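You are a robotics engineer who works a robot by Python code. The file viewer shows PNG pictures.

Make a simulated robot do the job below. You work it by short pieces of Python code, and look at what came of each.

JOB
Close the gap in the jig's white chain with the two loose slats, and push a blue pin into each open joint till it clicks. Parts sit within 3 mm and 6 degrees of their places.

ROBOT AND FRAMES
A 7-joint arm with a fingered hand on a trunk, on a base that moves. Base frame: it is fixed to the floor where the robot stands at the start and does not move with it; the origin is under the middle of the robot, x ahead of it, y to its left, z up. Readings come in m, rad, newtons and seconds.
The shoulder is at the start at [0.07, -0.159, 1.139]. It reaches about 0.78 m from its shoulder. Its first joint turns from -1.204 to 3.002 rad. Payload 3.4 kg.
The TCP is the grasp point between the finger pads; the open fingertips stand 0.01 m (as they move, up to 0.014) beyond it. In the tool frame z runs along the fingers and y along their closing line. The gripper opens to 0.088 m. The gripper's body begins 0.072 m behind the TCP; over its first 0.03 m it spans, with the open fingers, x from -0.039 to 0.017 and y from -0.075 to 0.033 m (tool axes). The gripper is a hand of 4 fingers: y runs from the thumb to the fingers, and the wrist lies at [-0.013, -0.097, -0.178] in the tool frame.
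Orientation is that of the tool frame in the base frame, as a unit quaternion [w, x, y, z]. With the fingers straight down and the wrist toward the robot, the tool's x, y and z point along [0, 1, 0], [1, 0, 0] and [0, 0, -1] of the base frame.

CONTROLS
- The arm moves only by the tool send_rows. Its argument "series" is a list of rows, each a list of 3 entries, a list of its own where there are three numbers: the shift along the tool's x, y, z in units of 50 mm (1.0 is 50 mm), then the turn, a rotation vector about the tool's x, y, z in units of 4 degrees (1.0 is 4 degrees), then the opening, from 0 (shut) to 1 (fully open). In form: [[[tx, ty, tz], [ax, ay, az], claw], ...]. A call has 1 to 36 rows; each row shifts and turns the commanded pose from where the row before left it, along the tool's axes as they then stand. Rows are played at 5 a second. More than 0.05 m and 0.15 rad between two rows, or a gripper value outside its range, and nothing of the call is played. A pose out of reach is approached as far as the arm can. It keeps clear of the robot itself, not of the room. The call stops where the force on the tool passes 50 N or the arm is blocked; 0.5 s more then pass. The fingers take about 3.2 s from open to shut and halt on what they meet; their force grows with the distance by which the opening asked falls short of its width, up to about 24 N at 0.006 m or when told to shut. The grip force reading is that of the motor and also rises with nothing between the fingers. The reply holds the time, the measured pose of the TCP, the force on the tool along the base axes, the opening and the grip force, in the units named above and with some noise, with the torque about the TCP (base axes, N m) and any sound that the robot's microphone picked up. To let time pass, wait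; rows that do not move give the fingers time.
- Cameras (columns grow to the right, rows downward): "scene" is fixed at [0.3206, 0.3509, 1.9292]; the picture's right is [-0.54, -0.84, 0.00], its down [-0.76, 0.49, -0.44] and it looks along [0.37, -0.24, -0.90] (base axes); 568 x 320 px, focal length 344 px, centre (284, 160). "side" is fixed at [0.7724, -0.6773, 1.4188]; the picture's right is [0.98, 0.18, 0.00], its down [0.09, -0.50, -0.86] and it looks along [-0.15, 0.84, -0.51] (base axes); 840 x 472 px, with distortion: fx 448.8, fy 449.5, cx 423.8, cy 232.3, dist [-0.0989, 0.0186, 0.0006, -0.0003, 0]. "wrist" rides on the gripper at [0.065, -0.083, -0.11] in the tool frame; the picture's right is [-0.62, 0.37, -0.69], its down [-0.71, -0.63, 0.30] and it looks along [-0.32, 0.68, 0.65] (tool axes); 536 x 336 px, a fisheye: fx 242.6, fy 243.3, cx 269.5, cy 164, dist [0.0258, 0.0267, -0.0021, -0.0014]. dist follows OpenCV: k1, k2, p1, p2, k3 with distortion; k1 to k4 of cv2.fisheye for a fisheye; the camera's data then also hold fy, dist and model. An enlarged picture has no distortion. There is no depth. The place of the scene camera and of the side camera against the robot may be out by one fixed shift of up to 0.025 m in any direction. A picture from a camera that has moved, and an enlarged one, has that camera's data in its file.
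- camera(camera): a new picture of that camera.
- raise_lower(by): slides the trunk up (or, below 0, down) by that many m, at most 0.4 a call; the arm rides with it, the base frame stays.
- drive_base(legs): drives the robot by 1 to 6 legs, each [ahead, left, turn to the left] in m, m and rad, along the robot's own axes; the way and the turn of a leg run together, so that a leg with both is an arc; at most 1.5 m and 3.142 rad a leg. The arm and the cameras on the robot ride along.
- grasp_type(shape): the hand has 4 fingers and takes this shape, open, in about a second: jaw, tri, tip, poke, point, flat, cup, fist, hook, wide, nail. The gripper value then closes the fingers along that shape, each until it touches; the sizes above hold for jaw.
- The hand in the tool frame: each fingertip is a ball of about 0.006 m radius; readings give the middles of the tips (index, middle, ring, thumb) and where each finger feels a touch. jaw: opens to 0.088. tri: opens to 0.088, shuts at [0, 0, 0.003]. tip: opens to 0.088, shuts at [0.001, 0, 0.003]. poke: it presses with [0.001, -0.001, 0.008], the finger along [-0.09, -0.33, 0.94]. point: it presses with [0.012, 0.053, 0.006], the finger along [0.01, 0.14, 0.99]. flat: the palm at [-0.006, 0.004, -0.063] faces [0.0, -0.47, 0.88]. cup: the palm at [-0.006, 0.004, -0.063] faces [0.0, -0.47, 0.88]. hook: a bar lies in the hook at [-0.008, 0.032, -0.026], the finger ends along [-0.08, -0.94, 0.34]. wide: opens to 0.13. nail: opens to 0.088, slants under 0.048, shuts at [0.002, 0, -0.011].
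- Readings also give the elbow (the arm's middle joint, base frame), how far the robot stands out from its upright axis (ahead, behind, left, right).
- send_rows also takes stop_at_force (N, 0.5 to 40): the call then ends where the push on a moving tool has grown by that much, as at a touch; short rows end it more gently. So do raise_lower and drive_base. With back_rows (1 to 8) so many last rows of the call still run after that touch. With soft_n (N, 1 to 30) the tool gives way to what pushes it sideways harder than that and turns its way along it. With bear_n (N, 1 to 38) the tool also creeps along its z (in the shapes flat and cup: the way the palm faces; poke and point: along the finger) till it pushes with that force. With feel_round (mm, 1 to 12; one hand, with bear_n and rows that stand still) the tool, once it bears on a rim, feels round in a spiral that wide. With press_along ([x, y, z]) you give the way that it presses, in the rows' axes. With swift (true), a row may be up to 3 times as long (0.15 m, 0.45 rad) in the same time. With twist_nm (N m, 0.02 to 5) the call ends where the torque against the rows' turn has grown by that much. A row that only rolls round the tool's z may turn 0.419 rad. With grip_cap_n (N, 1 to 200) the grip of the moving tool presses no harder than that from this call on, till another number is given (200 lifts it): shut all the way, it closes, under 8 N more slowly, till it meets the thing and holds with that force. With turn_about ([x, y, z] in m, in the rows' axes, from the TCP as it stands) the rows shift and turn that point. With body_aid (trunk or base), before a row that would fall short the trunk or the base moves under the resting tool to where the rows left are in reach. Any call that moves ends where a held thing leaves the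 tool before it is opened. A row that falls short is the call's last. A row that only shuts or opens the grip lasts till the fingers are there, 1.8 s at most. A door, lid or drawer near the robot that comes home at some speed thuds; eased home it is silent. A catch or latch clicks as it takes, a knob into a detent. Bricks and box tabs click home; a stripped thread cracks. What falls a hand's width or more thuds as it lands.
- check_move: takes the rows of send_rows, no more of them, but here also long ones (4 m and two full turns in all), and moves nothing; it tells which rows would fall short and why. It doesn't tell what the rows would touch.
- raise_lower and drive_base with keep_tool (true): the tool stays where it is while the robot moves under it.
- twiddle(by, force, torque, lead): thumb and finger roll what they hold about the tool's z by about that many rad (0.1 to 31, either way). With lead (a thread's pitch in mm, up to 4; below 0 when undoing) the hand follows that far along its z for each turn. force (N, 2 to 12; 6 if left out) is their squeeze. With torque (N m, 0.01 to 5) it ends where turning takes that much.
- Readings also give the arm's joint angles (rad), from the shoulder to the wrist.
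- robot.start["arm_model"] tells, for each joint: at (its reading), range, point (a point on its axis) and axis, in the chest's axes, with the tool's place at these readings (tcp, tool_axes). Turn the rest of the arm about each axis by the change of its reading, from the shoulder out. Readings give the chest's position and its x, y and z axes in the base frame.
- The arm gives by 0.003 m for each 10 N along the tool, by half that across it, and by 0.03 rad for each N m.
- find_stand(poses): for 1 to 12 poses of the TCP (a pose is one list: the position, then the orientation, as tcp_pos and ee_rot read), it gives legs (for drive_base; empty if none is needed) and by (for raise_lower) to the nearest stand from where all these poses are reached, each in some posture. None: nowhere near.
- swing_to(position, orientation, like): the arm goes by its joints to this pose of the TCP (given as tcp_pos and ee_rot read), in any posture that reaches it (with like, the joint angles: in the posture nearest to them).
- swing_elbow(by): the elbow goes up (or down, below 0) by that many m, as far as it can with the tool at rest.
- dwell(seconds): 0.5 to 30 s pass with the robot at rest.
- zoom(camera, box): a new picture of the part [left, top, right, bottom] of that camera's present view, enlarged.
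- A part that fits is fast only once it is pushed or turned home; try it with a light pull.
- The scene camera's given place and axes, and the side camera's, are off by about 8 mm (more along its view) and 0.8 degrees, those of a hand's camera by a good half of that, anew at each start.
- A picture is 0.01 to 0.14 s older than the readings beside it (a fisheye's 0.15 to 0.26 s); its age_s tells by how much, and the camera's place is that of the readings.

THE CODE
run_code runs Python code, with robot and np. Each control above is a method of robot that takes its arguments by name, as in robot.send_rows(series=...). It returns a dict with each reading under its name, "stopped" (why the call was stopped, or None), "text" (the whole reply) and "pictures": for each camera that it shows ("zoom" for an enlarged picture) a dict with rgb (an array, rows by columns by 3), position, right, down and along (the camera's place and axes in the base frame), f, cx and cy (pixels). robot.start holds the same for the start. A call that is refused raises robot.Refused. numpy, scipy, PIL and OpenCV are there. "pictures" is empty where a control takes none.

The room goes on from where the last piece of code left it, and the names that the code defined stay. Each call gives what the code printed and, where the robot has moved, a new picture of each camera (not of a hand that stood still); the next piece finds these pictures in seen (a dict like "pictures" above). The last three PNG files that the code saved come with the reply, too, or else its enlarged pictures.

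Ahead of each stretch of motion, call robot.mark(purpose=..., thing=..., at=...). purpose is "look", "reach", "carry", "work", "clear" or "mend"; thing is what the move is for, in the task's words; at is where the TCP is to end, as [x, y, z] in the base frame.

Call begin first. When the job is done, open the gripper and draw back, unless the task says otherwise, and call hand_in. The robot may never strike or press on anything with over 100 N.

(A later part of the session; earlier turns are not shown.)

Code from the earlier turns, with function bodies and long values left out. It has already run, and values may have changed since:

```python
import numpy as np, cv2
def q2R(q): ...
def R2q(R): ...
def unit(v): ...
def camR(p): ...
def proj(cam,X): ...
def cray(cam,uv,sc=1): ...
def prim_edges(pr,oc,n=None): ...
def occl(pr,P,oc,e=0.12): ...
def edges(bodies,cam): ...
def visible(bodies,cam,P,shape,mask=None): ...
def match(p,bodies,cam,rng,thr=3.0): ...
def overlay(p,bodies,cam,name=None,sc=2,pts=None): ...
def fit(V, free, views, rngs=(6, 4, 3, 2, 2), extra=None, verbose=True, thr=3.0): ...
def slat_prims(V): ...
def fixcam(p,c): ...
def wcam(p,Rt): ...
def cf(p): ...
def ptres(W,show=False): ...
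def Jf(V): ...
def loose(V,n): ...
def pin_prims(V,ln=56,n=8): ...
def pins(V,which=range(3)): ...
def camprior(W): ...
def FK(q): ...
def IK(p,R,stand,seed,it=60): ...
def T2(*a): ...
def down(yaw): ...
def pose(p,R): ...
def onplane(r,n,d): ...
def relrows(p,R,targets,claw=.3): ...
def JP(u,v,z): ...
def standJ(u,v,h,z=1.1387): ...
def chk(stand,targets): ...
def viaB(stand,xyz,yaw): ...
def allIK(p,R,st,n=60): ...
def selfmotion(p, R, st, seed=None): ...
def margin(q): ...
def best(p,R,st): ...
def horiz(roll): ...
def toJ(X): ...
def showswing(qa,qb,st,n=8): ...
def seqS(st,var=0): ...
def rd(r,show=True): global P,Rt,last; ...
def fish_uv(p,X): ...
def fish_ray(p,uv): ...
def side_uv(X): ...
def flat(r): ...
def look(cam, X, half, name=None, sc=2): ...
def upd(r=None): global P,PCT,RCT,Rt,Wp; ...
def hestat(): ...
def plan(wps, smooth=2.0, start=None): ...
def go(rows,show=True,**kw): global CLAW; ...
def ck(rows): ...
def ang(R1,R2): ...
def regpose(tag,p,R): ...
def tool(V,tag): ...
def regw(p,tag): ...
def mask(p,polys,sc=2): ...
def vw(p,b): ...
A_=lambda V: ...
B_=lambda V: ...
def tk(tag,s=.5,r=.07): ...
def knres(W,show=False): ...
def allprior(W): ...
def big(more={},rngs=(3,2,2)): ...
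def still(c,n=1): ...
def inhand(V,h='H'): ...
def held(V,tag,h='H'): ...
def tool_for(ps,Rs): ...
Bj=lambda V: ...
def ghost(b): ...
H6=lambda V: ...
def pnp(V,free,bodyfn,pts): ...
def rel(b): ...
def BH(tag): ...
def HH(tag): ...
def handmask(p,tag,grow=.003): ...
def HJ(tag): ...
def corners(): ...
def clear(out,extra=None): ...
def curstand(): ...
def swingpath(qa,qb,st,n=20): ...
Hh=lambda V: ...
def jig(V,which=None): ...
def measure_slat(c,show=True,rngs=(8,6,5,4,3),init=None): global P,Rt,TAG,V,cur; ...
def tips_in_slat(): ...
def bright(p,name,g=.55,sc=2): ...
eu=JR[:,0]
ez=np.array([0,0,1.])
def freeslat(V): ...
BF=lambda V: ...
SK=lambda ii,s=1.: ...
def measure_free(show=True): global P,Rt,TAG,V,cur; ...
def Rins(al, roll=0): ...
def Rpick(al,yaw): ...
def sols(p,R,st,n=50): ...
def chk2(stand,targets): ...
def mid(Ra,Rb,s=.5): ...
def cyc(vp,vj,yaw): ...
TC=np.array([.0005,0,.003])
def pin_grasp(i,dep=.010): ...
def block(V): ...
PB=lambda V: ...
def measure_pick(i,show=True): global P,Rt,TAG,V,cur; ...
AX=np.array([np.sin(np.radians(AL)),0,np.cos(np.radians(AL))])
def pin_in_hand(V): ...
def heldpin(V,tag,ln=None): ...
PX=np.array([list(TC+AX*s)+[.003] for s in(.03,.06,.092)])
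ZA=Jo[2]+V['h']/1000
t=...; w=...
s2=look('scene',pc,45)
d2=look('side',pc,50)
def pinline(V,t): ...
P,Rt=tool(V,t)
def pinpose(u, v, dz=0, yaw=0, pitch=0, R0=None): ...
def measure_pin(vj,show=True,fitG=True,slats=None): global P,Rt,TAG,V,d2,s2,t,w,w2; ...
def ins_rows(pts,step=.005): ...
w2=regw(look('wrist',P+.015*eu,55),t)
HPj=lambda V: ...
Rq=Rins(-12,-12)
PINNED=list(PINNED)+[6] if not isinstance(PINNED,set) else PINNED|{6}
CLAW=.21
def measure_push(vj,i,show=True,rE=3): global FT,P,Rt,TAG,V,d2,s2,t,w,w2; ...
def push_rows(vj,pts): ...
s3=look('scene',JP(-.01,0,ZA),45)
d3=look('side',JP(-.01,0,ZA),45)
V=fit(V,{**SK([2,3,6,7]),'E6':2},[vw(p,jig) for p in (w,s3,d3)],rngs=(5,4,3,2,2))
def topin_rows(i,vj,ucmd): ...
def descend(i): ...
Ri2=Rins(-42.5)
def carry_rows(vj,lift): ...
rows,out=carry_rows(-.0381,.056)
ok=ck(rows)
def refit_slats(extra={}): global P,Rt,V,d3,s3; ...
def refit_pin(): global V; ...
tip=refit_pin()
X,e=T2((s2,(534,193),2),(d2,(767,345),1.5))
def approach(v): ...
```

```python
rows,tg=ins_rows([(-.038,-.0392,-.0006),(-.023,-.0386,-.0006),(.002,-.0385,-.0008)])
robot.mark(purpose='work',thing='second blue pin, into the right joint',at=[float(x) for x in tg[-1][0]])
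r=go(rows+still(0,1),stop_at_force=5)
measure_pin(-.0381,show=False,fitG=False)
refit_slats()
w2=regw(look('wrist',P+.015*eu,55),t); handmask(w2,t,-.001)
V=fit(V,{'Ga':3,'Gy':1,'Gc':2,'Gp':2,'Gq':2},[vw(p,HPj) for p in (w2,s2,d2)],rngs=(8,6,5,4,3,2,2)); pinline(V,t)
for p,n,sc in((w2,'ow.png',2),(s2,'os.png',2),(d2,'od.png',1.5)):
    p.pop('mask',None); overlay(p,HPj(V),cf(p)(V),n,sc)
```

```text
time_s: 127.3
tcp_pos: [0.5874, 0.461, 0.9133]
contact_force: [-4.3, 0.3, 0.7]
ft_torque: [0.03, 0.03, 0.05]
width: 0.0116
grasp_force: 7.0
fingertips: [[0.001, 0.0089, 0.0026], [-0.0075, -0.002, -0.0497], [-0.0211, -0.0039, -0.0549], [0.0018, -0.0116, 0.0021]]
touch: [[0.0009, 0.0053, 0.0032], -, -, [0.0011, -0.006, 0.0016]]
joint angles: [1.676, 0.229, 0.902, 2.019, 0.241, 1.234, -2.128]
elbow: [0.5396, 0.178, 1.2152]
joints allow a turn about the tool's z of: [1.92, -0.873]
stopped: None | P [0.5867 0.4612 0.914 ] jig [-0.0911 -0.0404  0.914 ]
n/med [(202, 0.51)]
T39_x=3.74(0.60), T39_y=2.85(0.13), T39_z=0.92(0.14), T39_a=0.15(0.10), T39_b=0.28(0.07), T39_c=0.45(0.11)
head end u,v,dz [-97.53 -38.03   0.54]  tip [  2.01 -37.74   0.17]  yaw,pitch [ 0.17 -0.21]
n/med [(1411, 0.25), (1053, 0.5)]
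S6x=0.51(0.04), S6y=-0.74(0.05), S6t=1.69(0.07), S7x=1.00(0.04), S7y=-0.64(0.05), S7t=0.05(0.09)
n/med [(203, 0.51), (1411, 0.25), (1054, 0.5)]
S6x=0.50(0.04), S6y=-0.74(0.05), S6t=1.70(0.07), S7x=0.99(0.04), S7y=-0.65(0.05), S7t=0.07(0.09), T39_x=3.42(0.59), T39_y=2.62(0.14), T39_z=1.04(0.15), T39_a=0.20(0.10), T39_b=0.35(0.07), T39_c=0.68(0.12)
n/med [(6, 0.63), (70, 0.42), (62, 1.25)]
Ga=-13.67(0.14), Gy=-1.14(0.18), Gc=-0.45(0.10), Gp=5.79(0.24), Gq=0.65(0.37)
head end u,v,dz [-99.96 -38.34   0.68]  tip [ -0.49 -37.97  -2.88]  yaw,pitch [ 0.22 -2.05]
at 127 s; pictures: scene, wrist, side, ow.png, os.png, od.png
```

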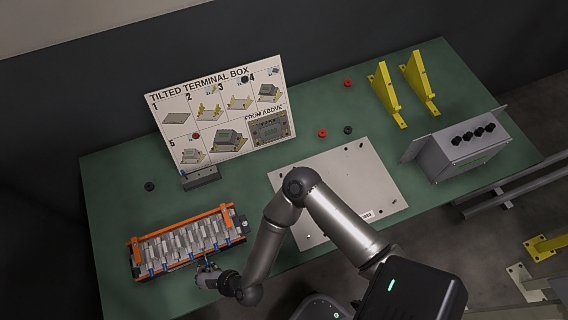

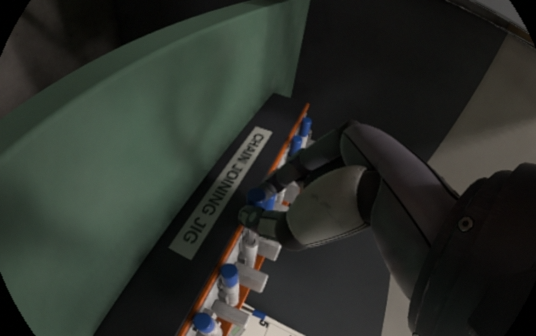

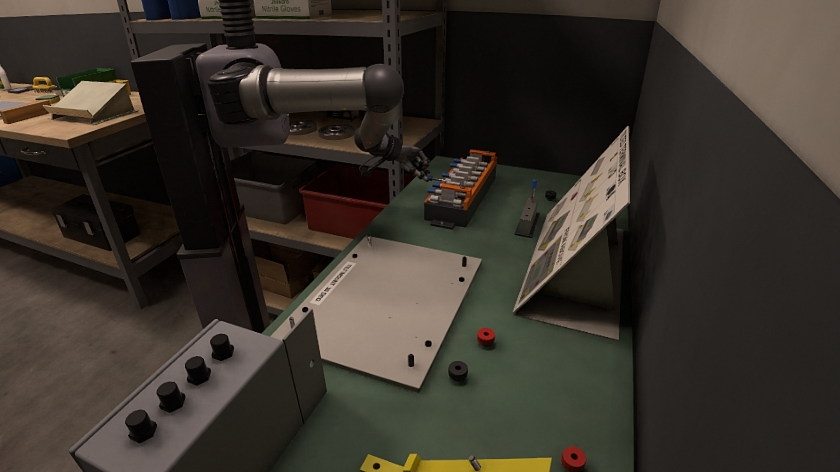

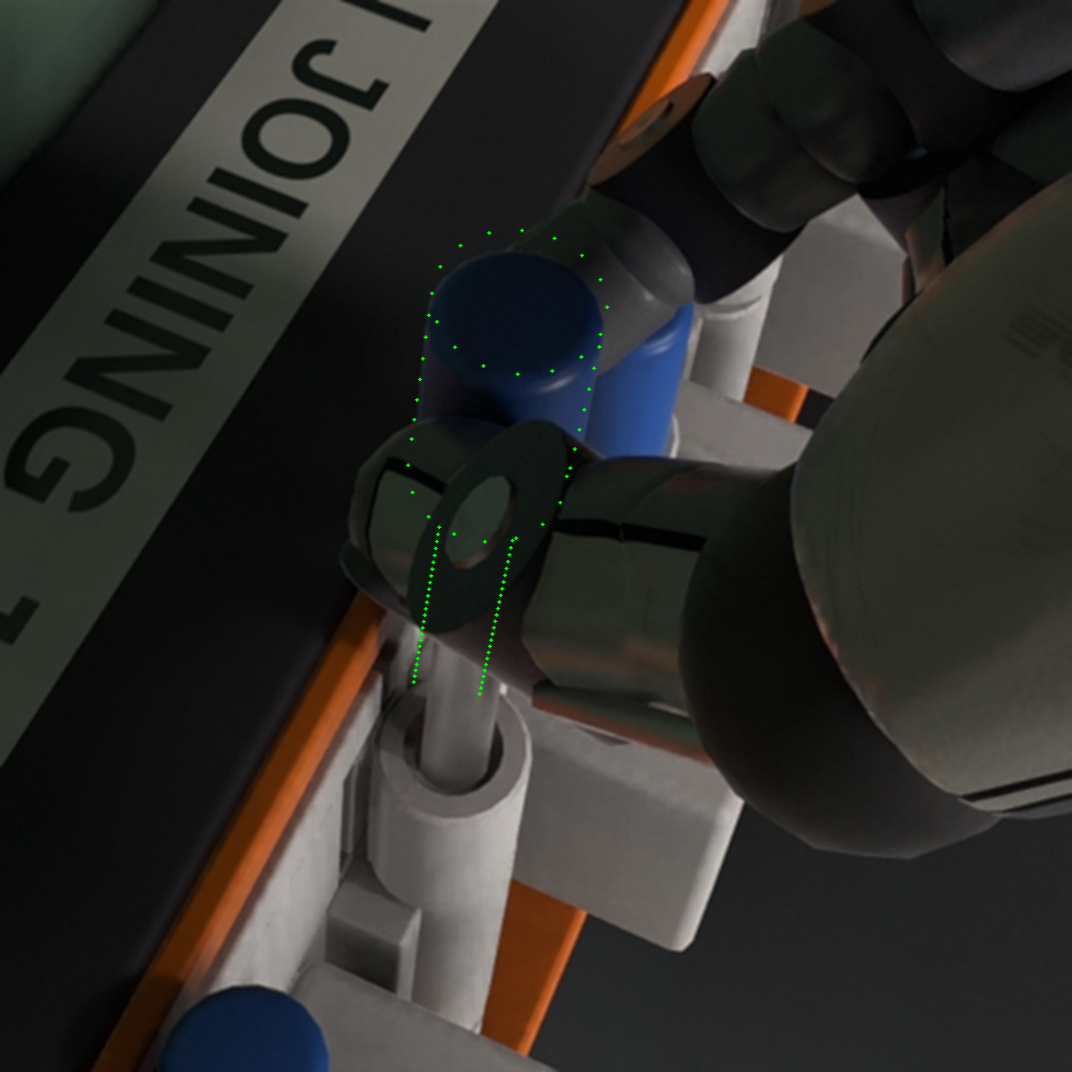

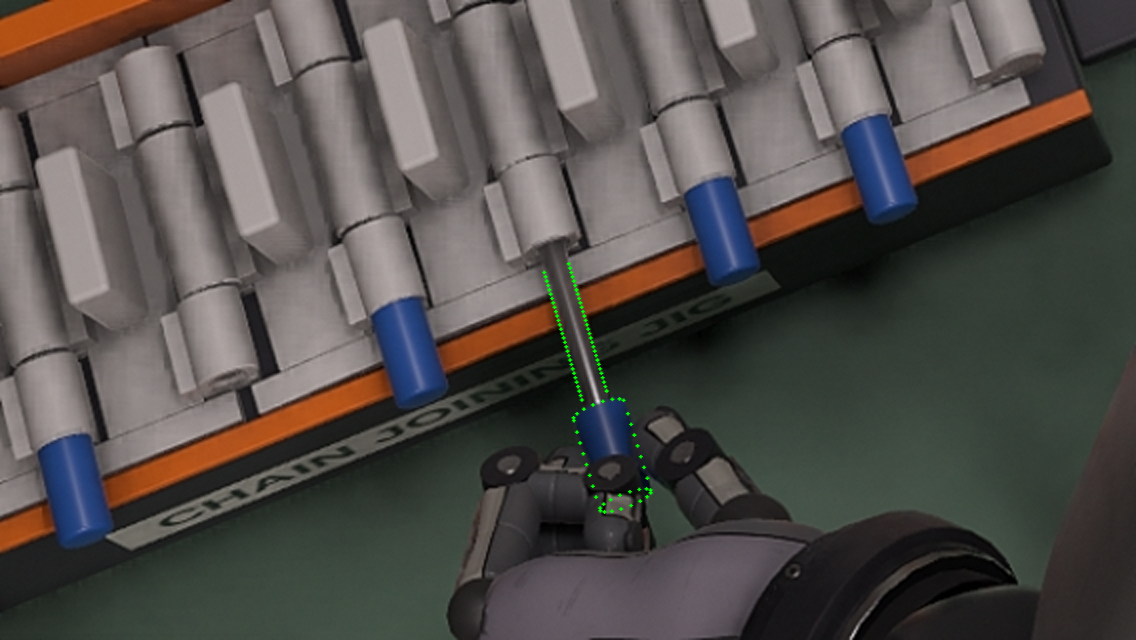

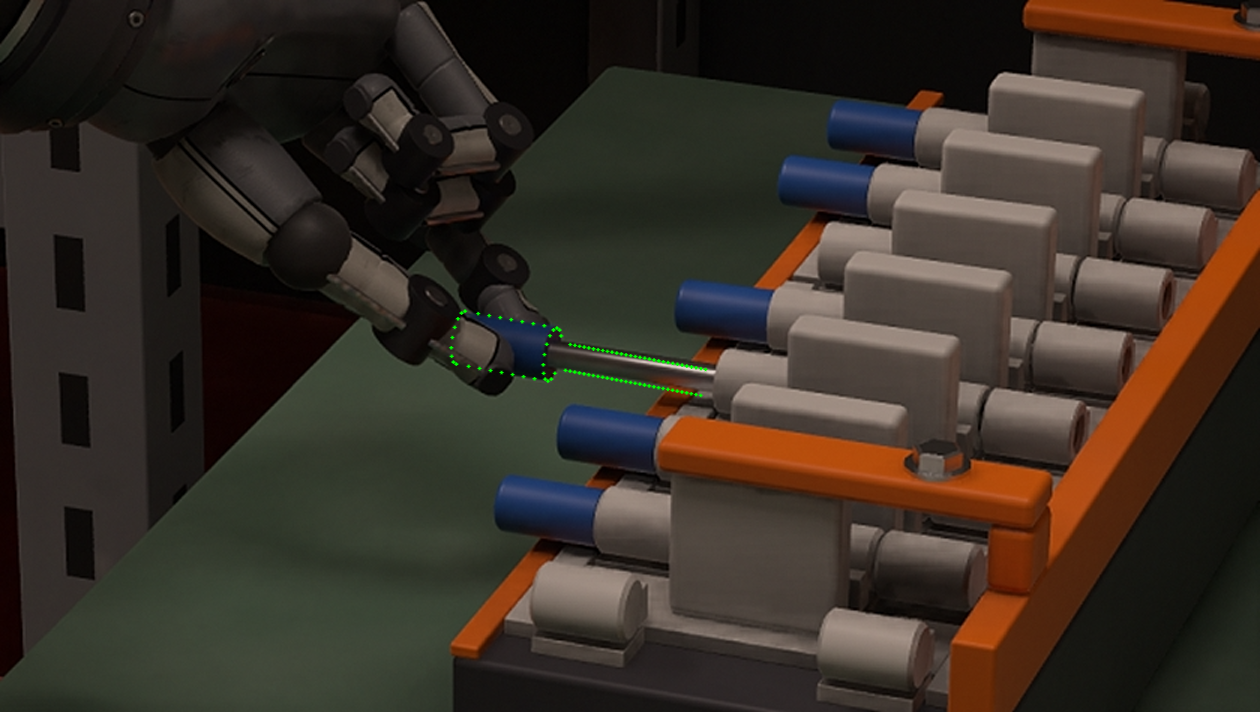

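```python
FT0=np.array([.0007,-.002,.0031])
def behind(vj,i,name):
    global PINNED,CLAW
    PINNED=type(PINNED)(list(PINNED)+[i]); V[f'E{i}']=-100.0+61.3-V[f'S{i}x']
    pb=JP(-.1105,vj,ZA-.0002)-Rq@FT0
    CLAW=.21
    rows,out=plan([(JP(-.1075,vj,ZA+.0005)-mid(Rt,Rq,.55)@TC,mid(Rt,Rq,.55),.21,.008,.1),(pb,Rq,0,.008,.08)])
    rows=still(.21,1)+rows+still(0,2)
    if ck(rows):
        clear(out)
        robot.mark(purpose='reach',thing=f'end of the {name} blue pin, to push it home',at=[float(x) for x in pb])
        r=go(rows); measure_push(vj,i)
for k in 'xyz': V[f'T{t}_{k}']=(V[f'T{t}_{k}']+V[f'T38_{k}'])/2
P,Rt=tool(V,t)
behind(-.0384,7,'second')
```

```text
12 rows: every row is in reach
{'card': (0.32, 0), 'pins': (0.272, 0), 'clamp': (0.094, 0), 'shelf': (0.106, 8), 'table': (0.038, 8), 'wall': (0.522, 0)}
time_s: 131.1
tcp_pos: [0.5669, 0.4666, 0.9089]
contact_force: [0.0, 0.0, 0.3]
mean force: [0.22, 0.13, -0.2]
ft_torque: [0.0, -0.05, 0.02]
width: 0.0
grasp_force: 3.0
fingertips: [[0.0019, 0.0003, 0.0031], [-0.0069, -0.0029, -0.0442], [-0.0213, -0.0065, -0.0501], [-0.0004, -0.0073, 0.0025]]
joint angles: [1.613, -0.122, 0.735, 1.904, 0.216, 1.651, -2.311]
elbow: [0.513, 0.2685, 1.1939]
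joints allow a turn about the tool's z of: [0.698, -0.698]
stopped: None | P [0.5667 0.4673 0.9093] jig [-0.1119 -0.038   0.9093]
n/med [(396, 0.45), (819, 0.5), (1022, 0.5)]
T40_x=1.38(0.17), T40_y=2.46(0.07), T40_z=1.54(0.09), T40_a=0.01(0.04), T40_b=0.20(0.06), T40_c=-0.10(0.05), E7=-39.44(0.10)
tips u,v-vj,dz [array([-108.3,    2.8,   -3.6]), array([-108.5,   -4.1,    0.3]), array([-108.4,   -0.6,   -1.7])] head end -99.8
at 133 s; pictures: scene, wrist, side, ow.png, os.png, od.png
```

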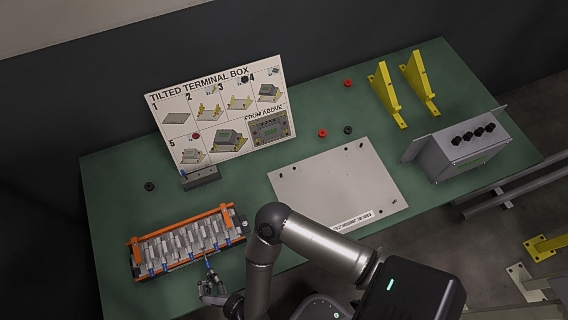

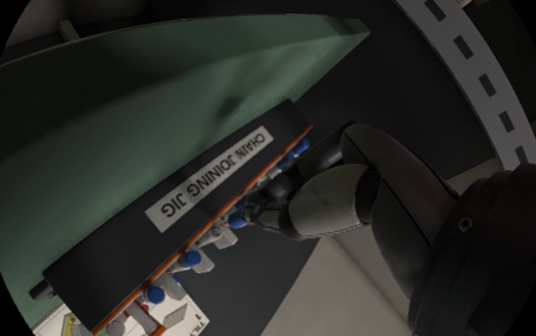

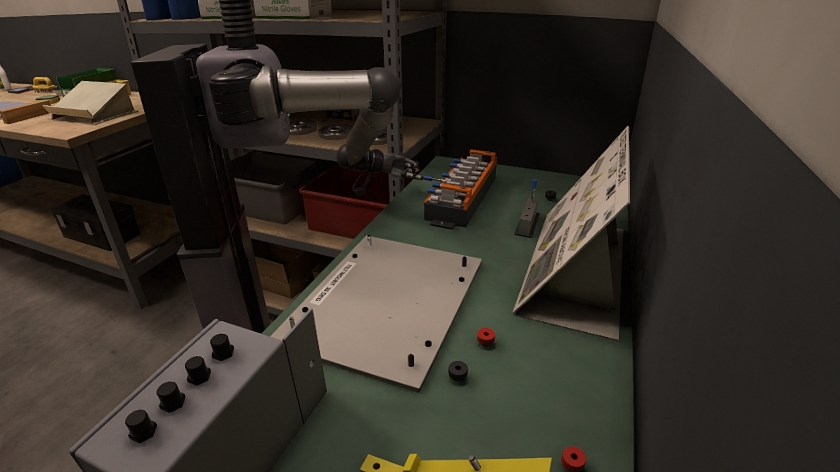

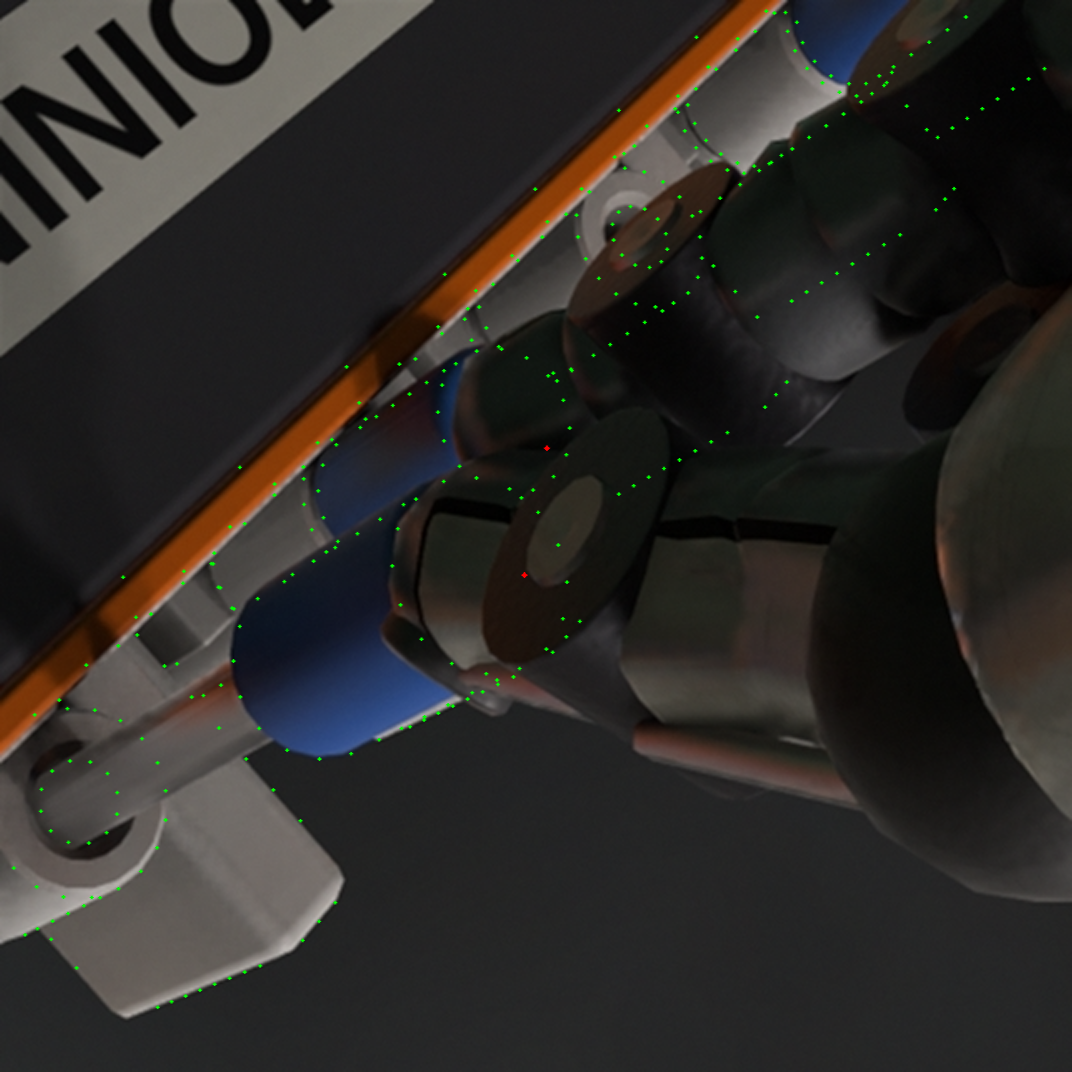

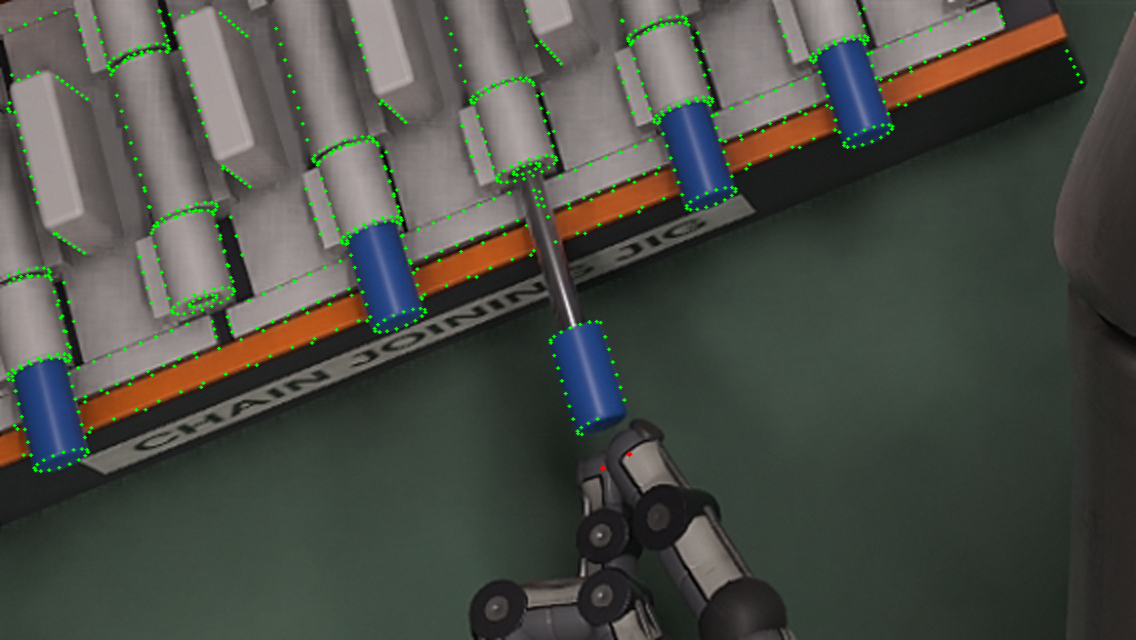

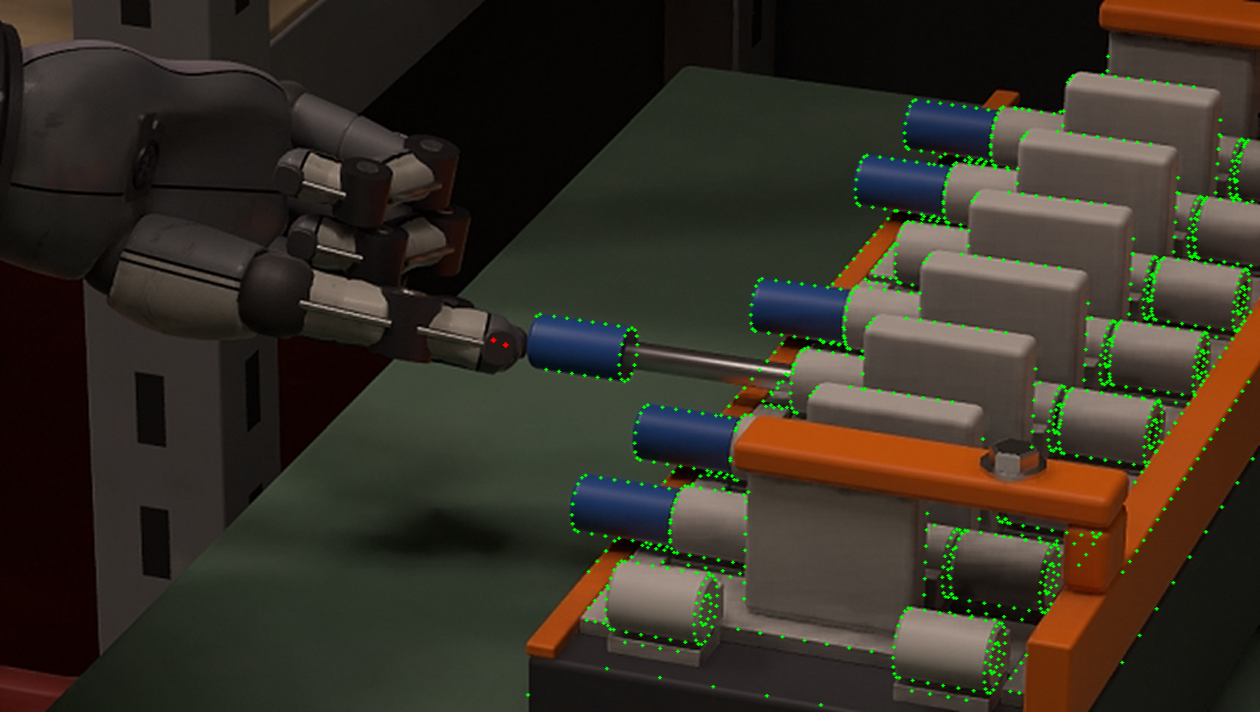

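```python
rows,tg=push_rows(-.0384,[(-.105,-.0003,.005),(-.070,0,.005),(-.053,0,.0025)])
ck(rows)
robot.mark(purpose='work',thing='second blue pin, pushed till it clicks',at=[float(x) for x in JP(-.065,-.0384,ZA)-Rt@FT])
r=go(rows,stop_at_force=22)
FTp=FT.copy()
V['E7']=0
measure_push(-.0384,7,show=False)
s3=look('scene',JP(-.01,0,ZA),45); d3=look('side',JP(-.01,0,ZA),45); handmask(s3,t); handmask(d3,t)
V=fit(V,{**SK([2,3,6,7]),'E6':2,'E7':2},[vw(p,jig) for p in (w,s3,d3)],rngs=(5,4,3,2,2))
bright(w2,'ow.png',.8); bright(s3,'os.png',.8); bright(d3,'od.png',.8,1.5)
```

```text
15 rows: every row is in reach
time_s: 138.4
tcp_pos: [0.6091, 0.4591, 0.911]
contact_force: [-19.4, -2.3, -0.4]
ft_torque: [0.02, 0.02, -0.11]
width: 0.0
grasp_force: 7.2
fingertips: [[0.004, 0.0009, 0.0036], [-0.0067, -0.0017, -0.0486], [-0.0211, -0.0036, -0.0555], [-0.0029, -0.0041, 0.0023]]
touch: [-, -, -, [-0.0027, -0.0044, 0.0079]]
joint angles: [1.651, -0.04, 0.695, 1.855, 0.173, 1.503, -2.304]
elbow: [0.5223, 0.2475, 1.2056]
joints allow a turn about the tool's z of: [2.094, -0.698]
heard: snap
stopped: None | P [0.6087 0.4584 0.9093] jig [-0.069  -0.039   0.9093]
n/med [(283, 0.44), (1054, 0.5), (1094, 0.75)]
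T41_x=1.92(0.17), T41_y=2.57(0.03), T41_z=2.19(0.07), T41_a=-0.03(0.06), T41_b=0.04(0.06), T41_c=-0.15(0.06), E7=-0.17(0.15)
tips u,v-vj,dz [array([-64.9,   2.1,  -5.3]), array([-64.8,  -1.2,   2.7]), array([-64.8,   0.5,  -1.3])] head end -60.5
n/med [(284, 0.49), (1414, 0.27), (1039, 0.5)]
S2x=0.35(0.05), S2y=-0.12(0.04), S2t=-0.03(0.06), S3x=0.26(0.04), S3y=-0.05(0.05), S3t=0.11(0.09), S6x=0.60(0.05), S6y=-0.02(0.05), S6t=1.08(0.08), S7x=1.07(0.05), S7y=-0.13(0.05), S7t=-0.24(0.08), E6=-0.25(0.11), E7=-0.30(0.14)
at 138 s; pictures: scene, wrist, side, ow.png, os.png, od.png
```

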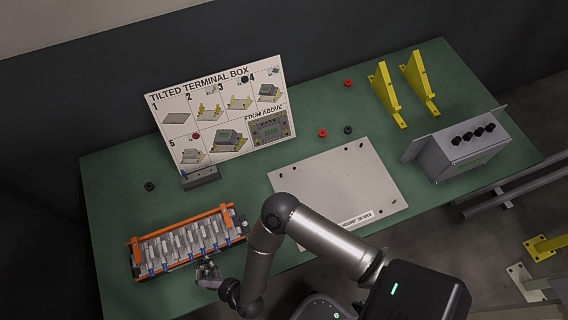

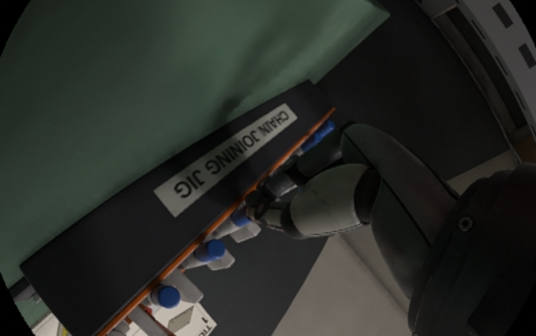

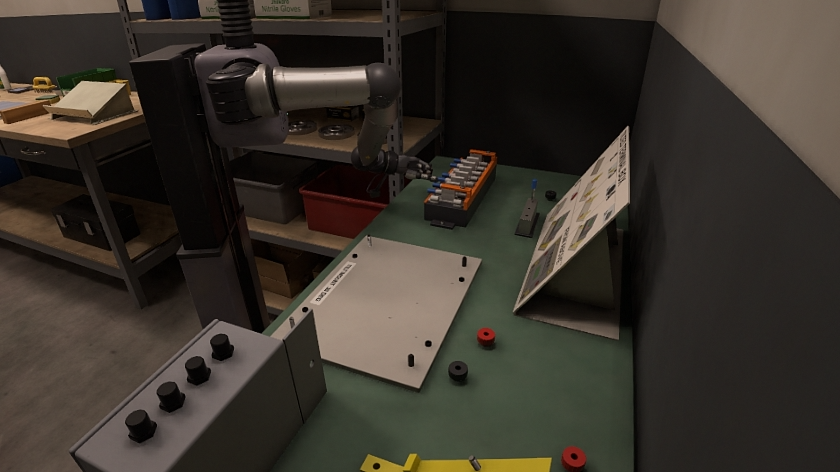

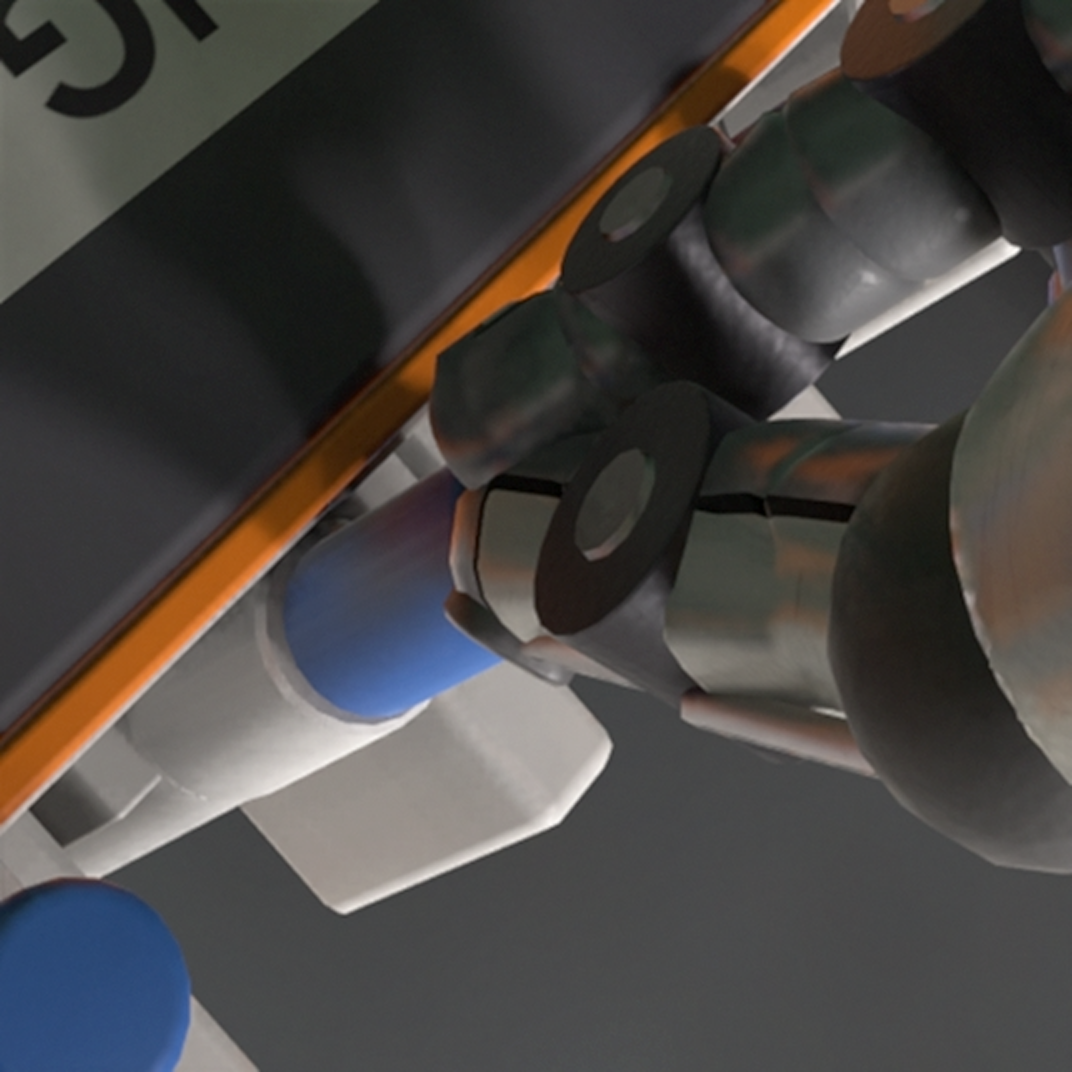

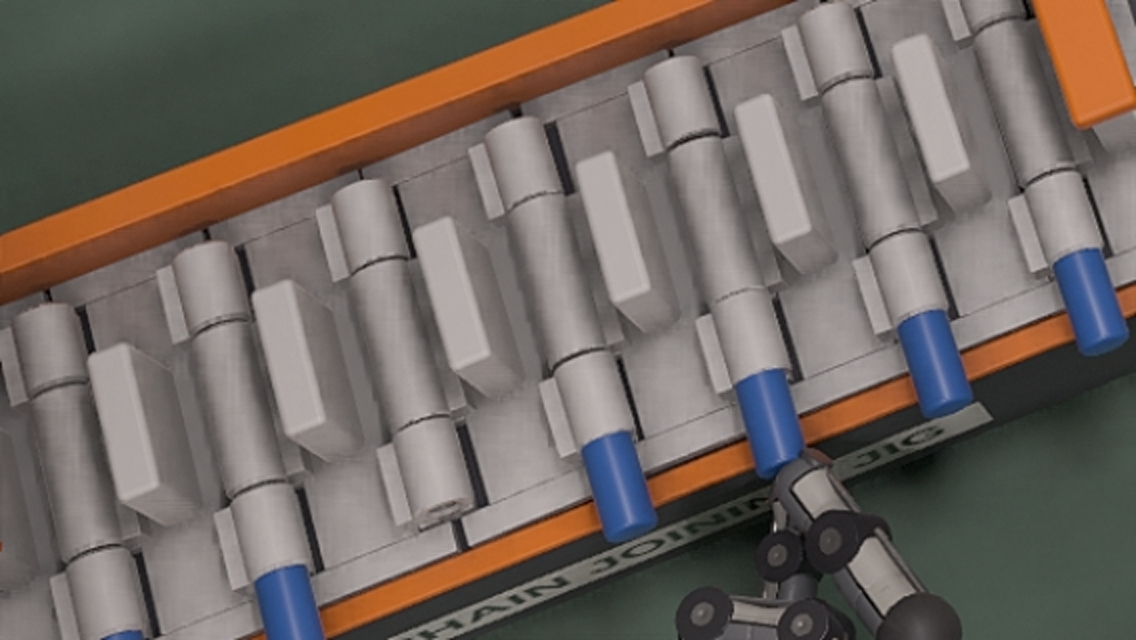

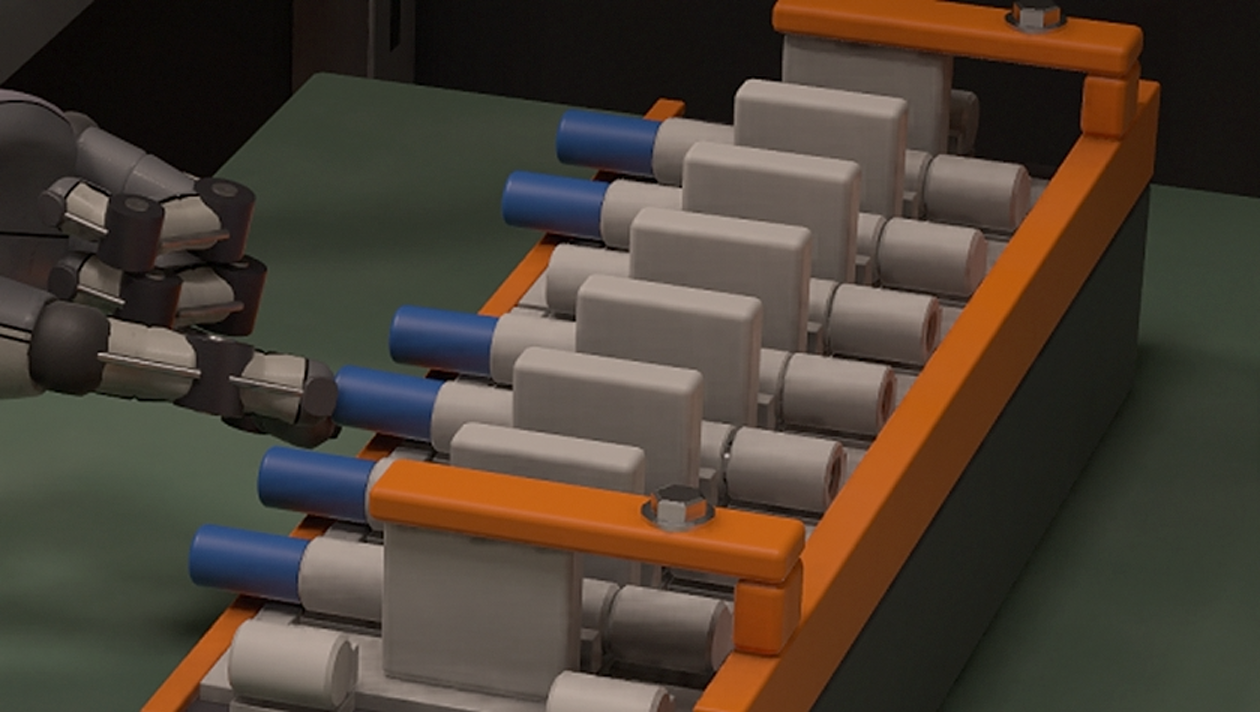

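```python
rows,out=topin_rows(0,-.0370,-.0545); ok=ck(rows); clear(out)
if ok:
    robot.mark(purpose='reach',thing='third blue pin',at=[float(x) for x in pin_grasp(0)])
    r=go(rows+still(.3,2))
    measure_pick(0)
```

```text
29 rows: every row is in reach
{'card': (0.076, 28), 'pins': (0.013, 28), 'clamp': (0.075, 28), 'shelf': (0.121, 5), 'table': (0.019, 0), 'wall': (0.212, 28)}
time_s: 145.6
tcp_pos: [0.8645, 0.3855, 0.9789]
contact_force: [0.0, 0.2, 0.8]
mean force: [-0.15, -0.01, -0.15]
ft_torque: [-0.01, 0.01, 0.01]
width: 0.0268
grasp_force: 0.1
fingertips: [[0.0003, 0.0192, 0.0027], [-0.0071, -0.0031, -0.04], [-0.0213, -0.0059, -0.0468], [0.0002, -0.0201, 0.0024]]
joint angles: [1.281, 0.532, 1.677, 1.276, 0.424, 0.96, -0.852]
elbow: [0.5362, 0.0972, 1.1319]
joints allow a turn about the tool's z of: [1.222, -2.094]
stopped: None | P [0.8645 0.3851 0.9784] jig [ 0.1959 -0.0642  0.9784]
n/med [(47, 0.24)]
T42_x=-0.10(0.45), T42_y=1.57(0.18), T42_z=0.52(0.74), T42_a=-0.00(0.11), T42_b=0.01(0.11), T42_c=-0.02(0.11)
grip point - nominal tip centre: along pin, y, across [29.81 -0.5   9.18]  tips across [-0.35, -0.64]
at 146 s; pictures: scene, wrist, side, a.png, b.png
```

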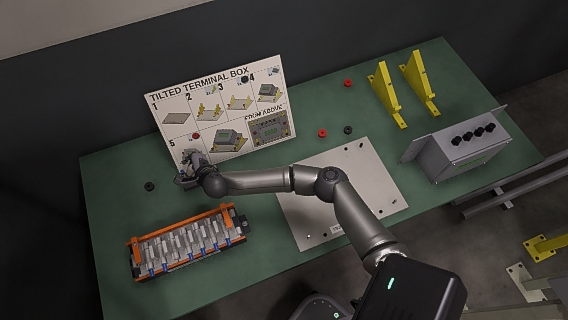

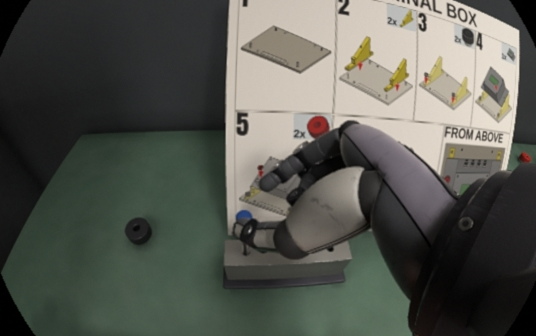

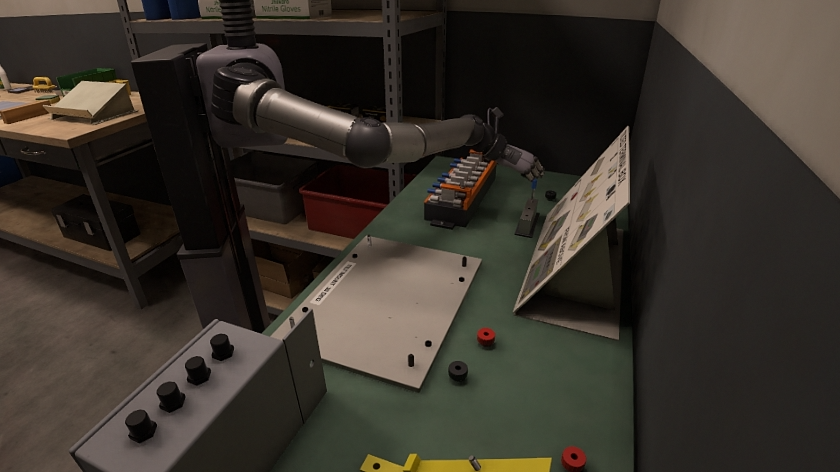

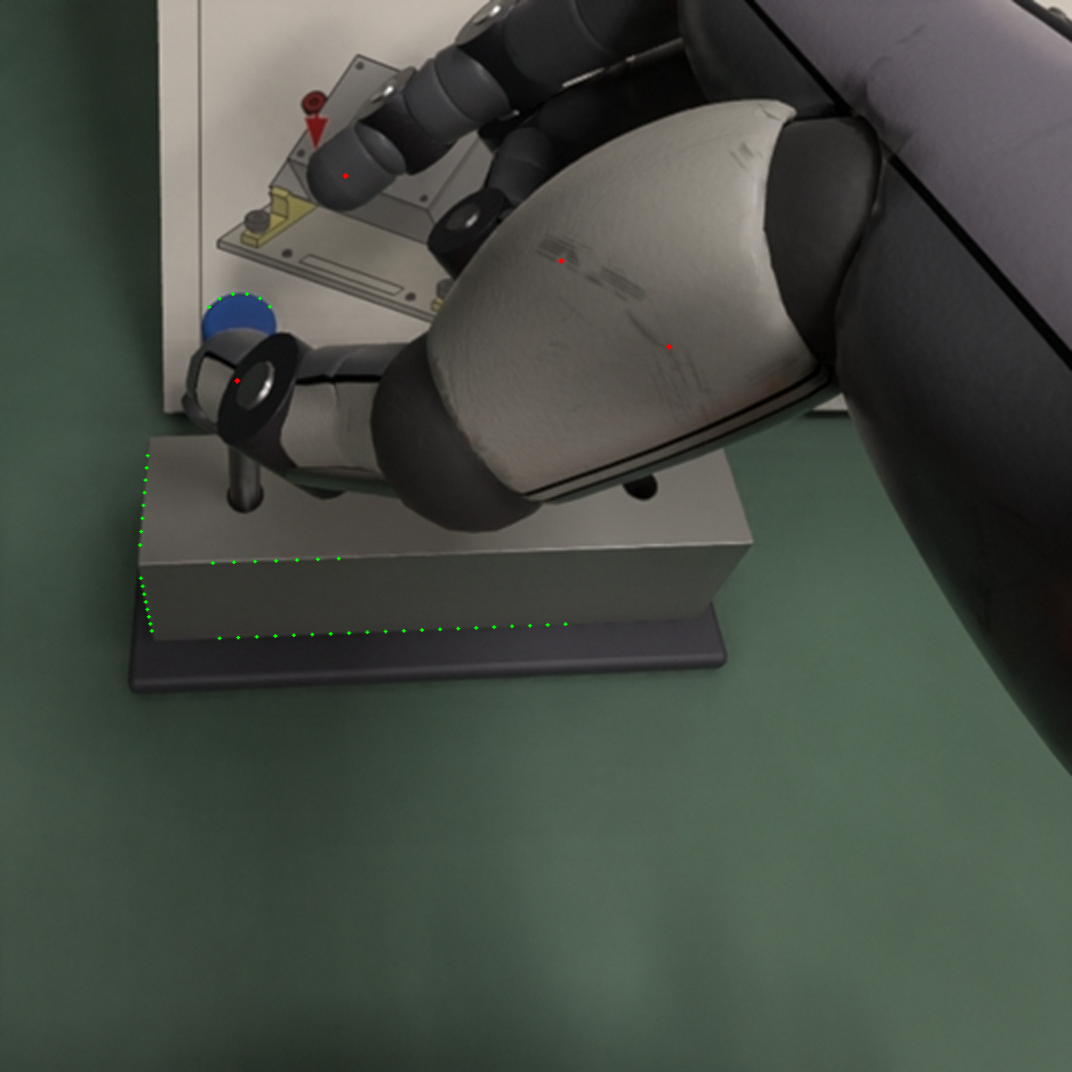

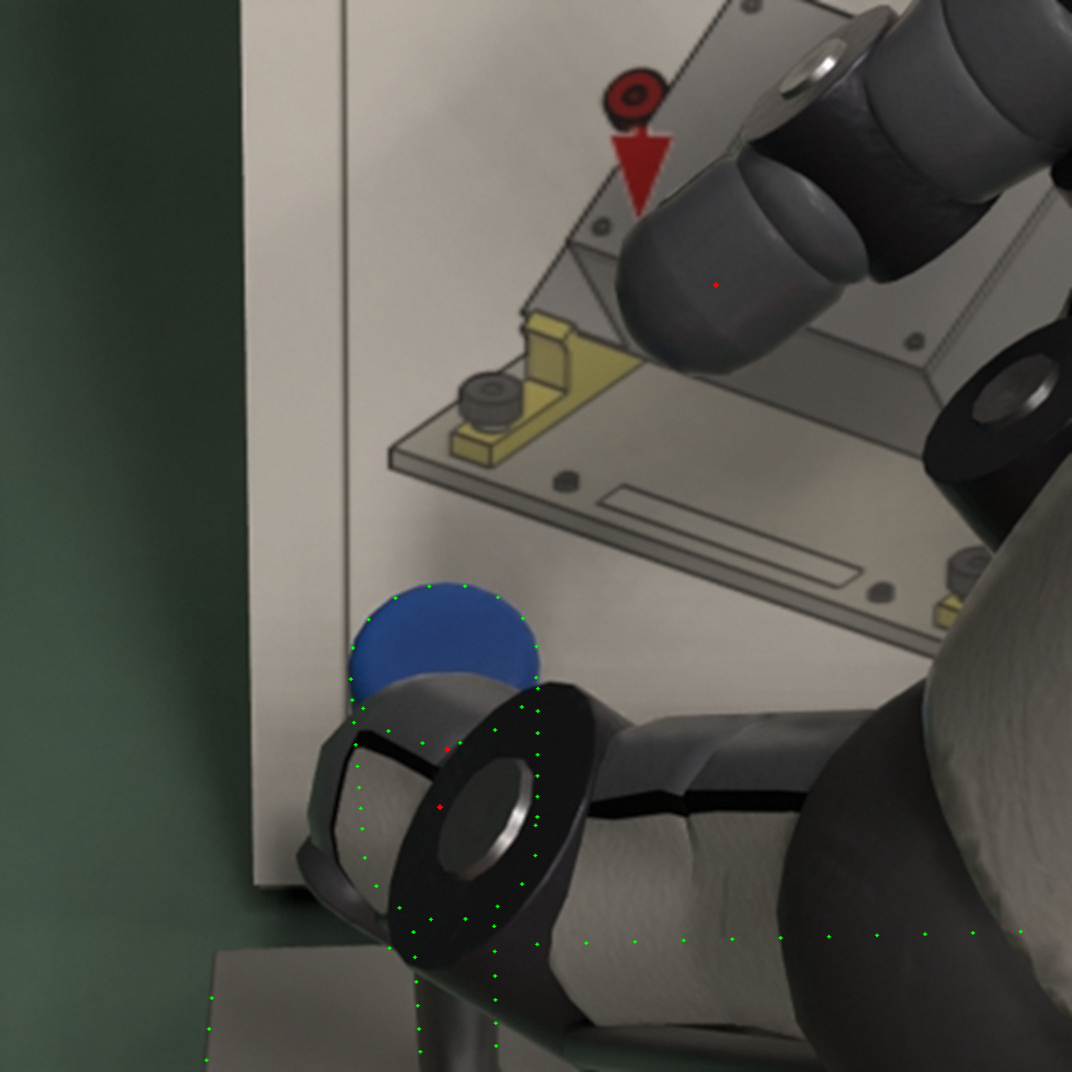

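```python
r=descend(0)
measure_pick(0)
```

```text
time_s: 147.4
tcp_pos: [0.8696, 0.393, 0.9512]
contact_force: [-0.2, -0.5, 0.2]
mean force: [0.12, -0.35, -0.01]
ft_torque: [-0.03, -0.02, 0.01]
width: 0.0201
grasp_force: 0.0
fingertips: [[0.0003, 0.0157, 0.0032], [-0.007, -0.0038, -0.0403], [-0.0213, -0.0059, -0.0468], [-0.0003, -0.0175, 0.0018]]
joint angles: [1.251, 0.473, 1.649, 1.175, 0.394, 0.904, -0.826]
elbow: [0.532, 0.111, 1.1265]
joints allow a turn about the tool's z of: [1.047, -1.92]
stopped: None | P [0.8696 0.3921 0.9515] jig [ 0.1996 -0.0564  0.9515]
n/med [(40, 0.25)]
T43_x=-0.87(0.46), T43_y=1.95(0.11), T43_z=-0.91(0.83), T43_a=0.00(0.09), T43_b=-0.00(0.11), T43_c=0.01(0.12)
grip point - nominal tip centre: along pin, y, across [1.4  0.37 0.67]  tips across [-0.0, -1.41]
at 147 s; pictures: scene, wrist, side, a.png, b.png
```

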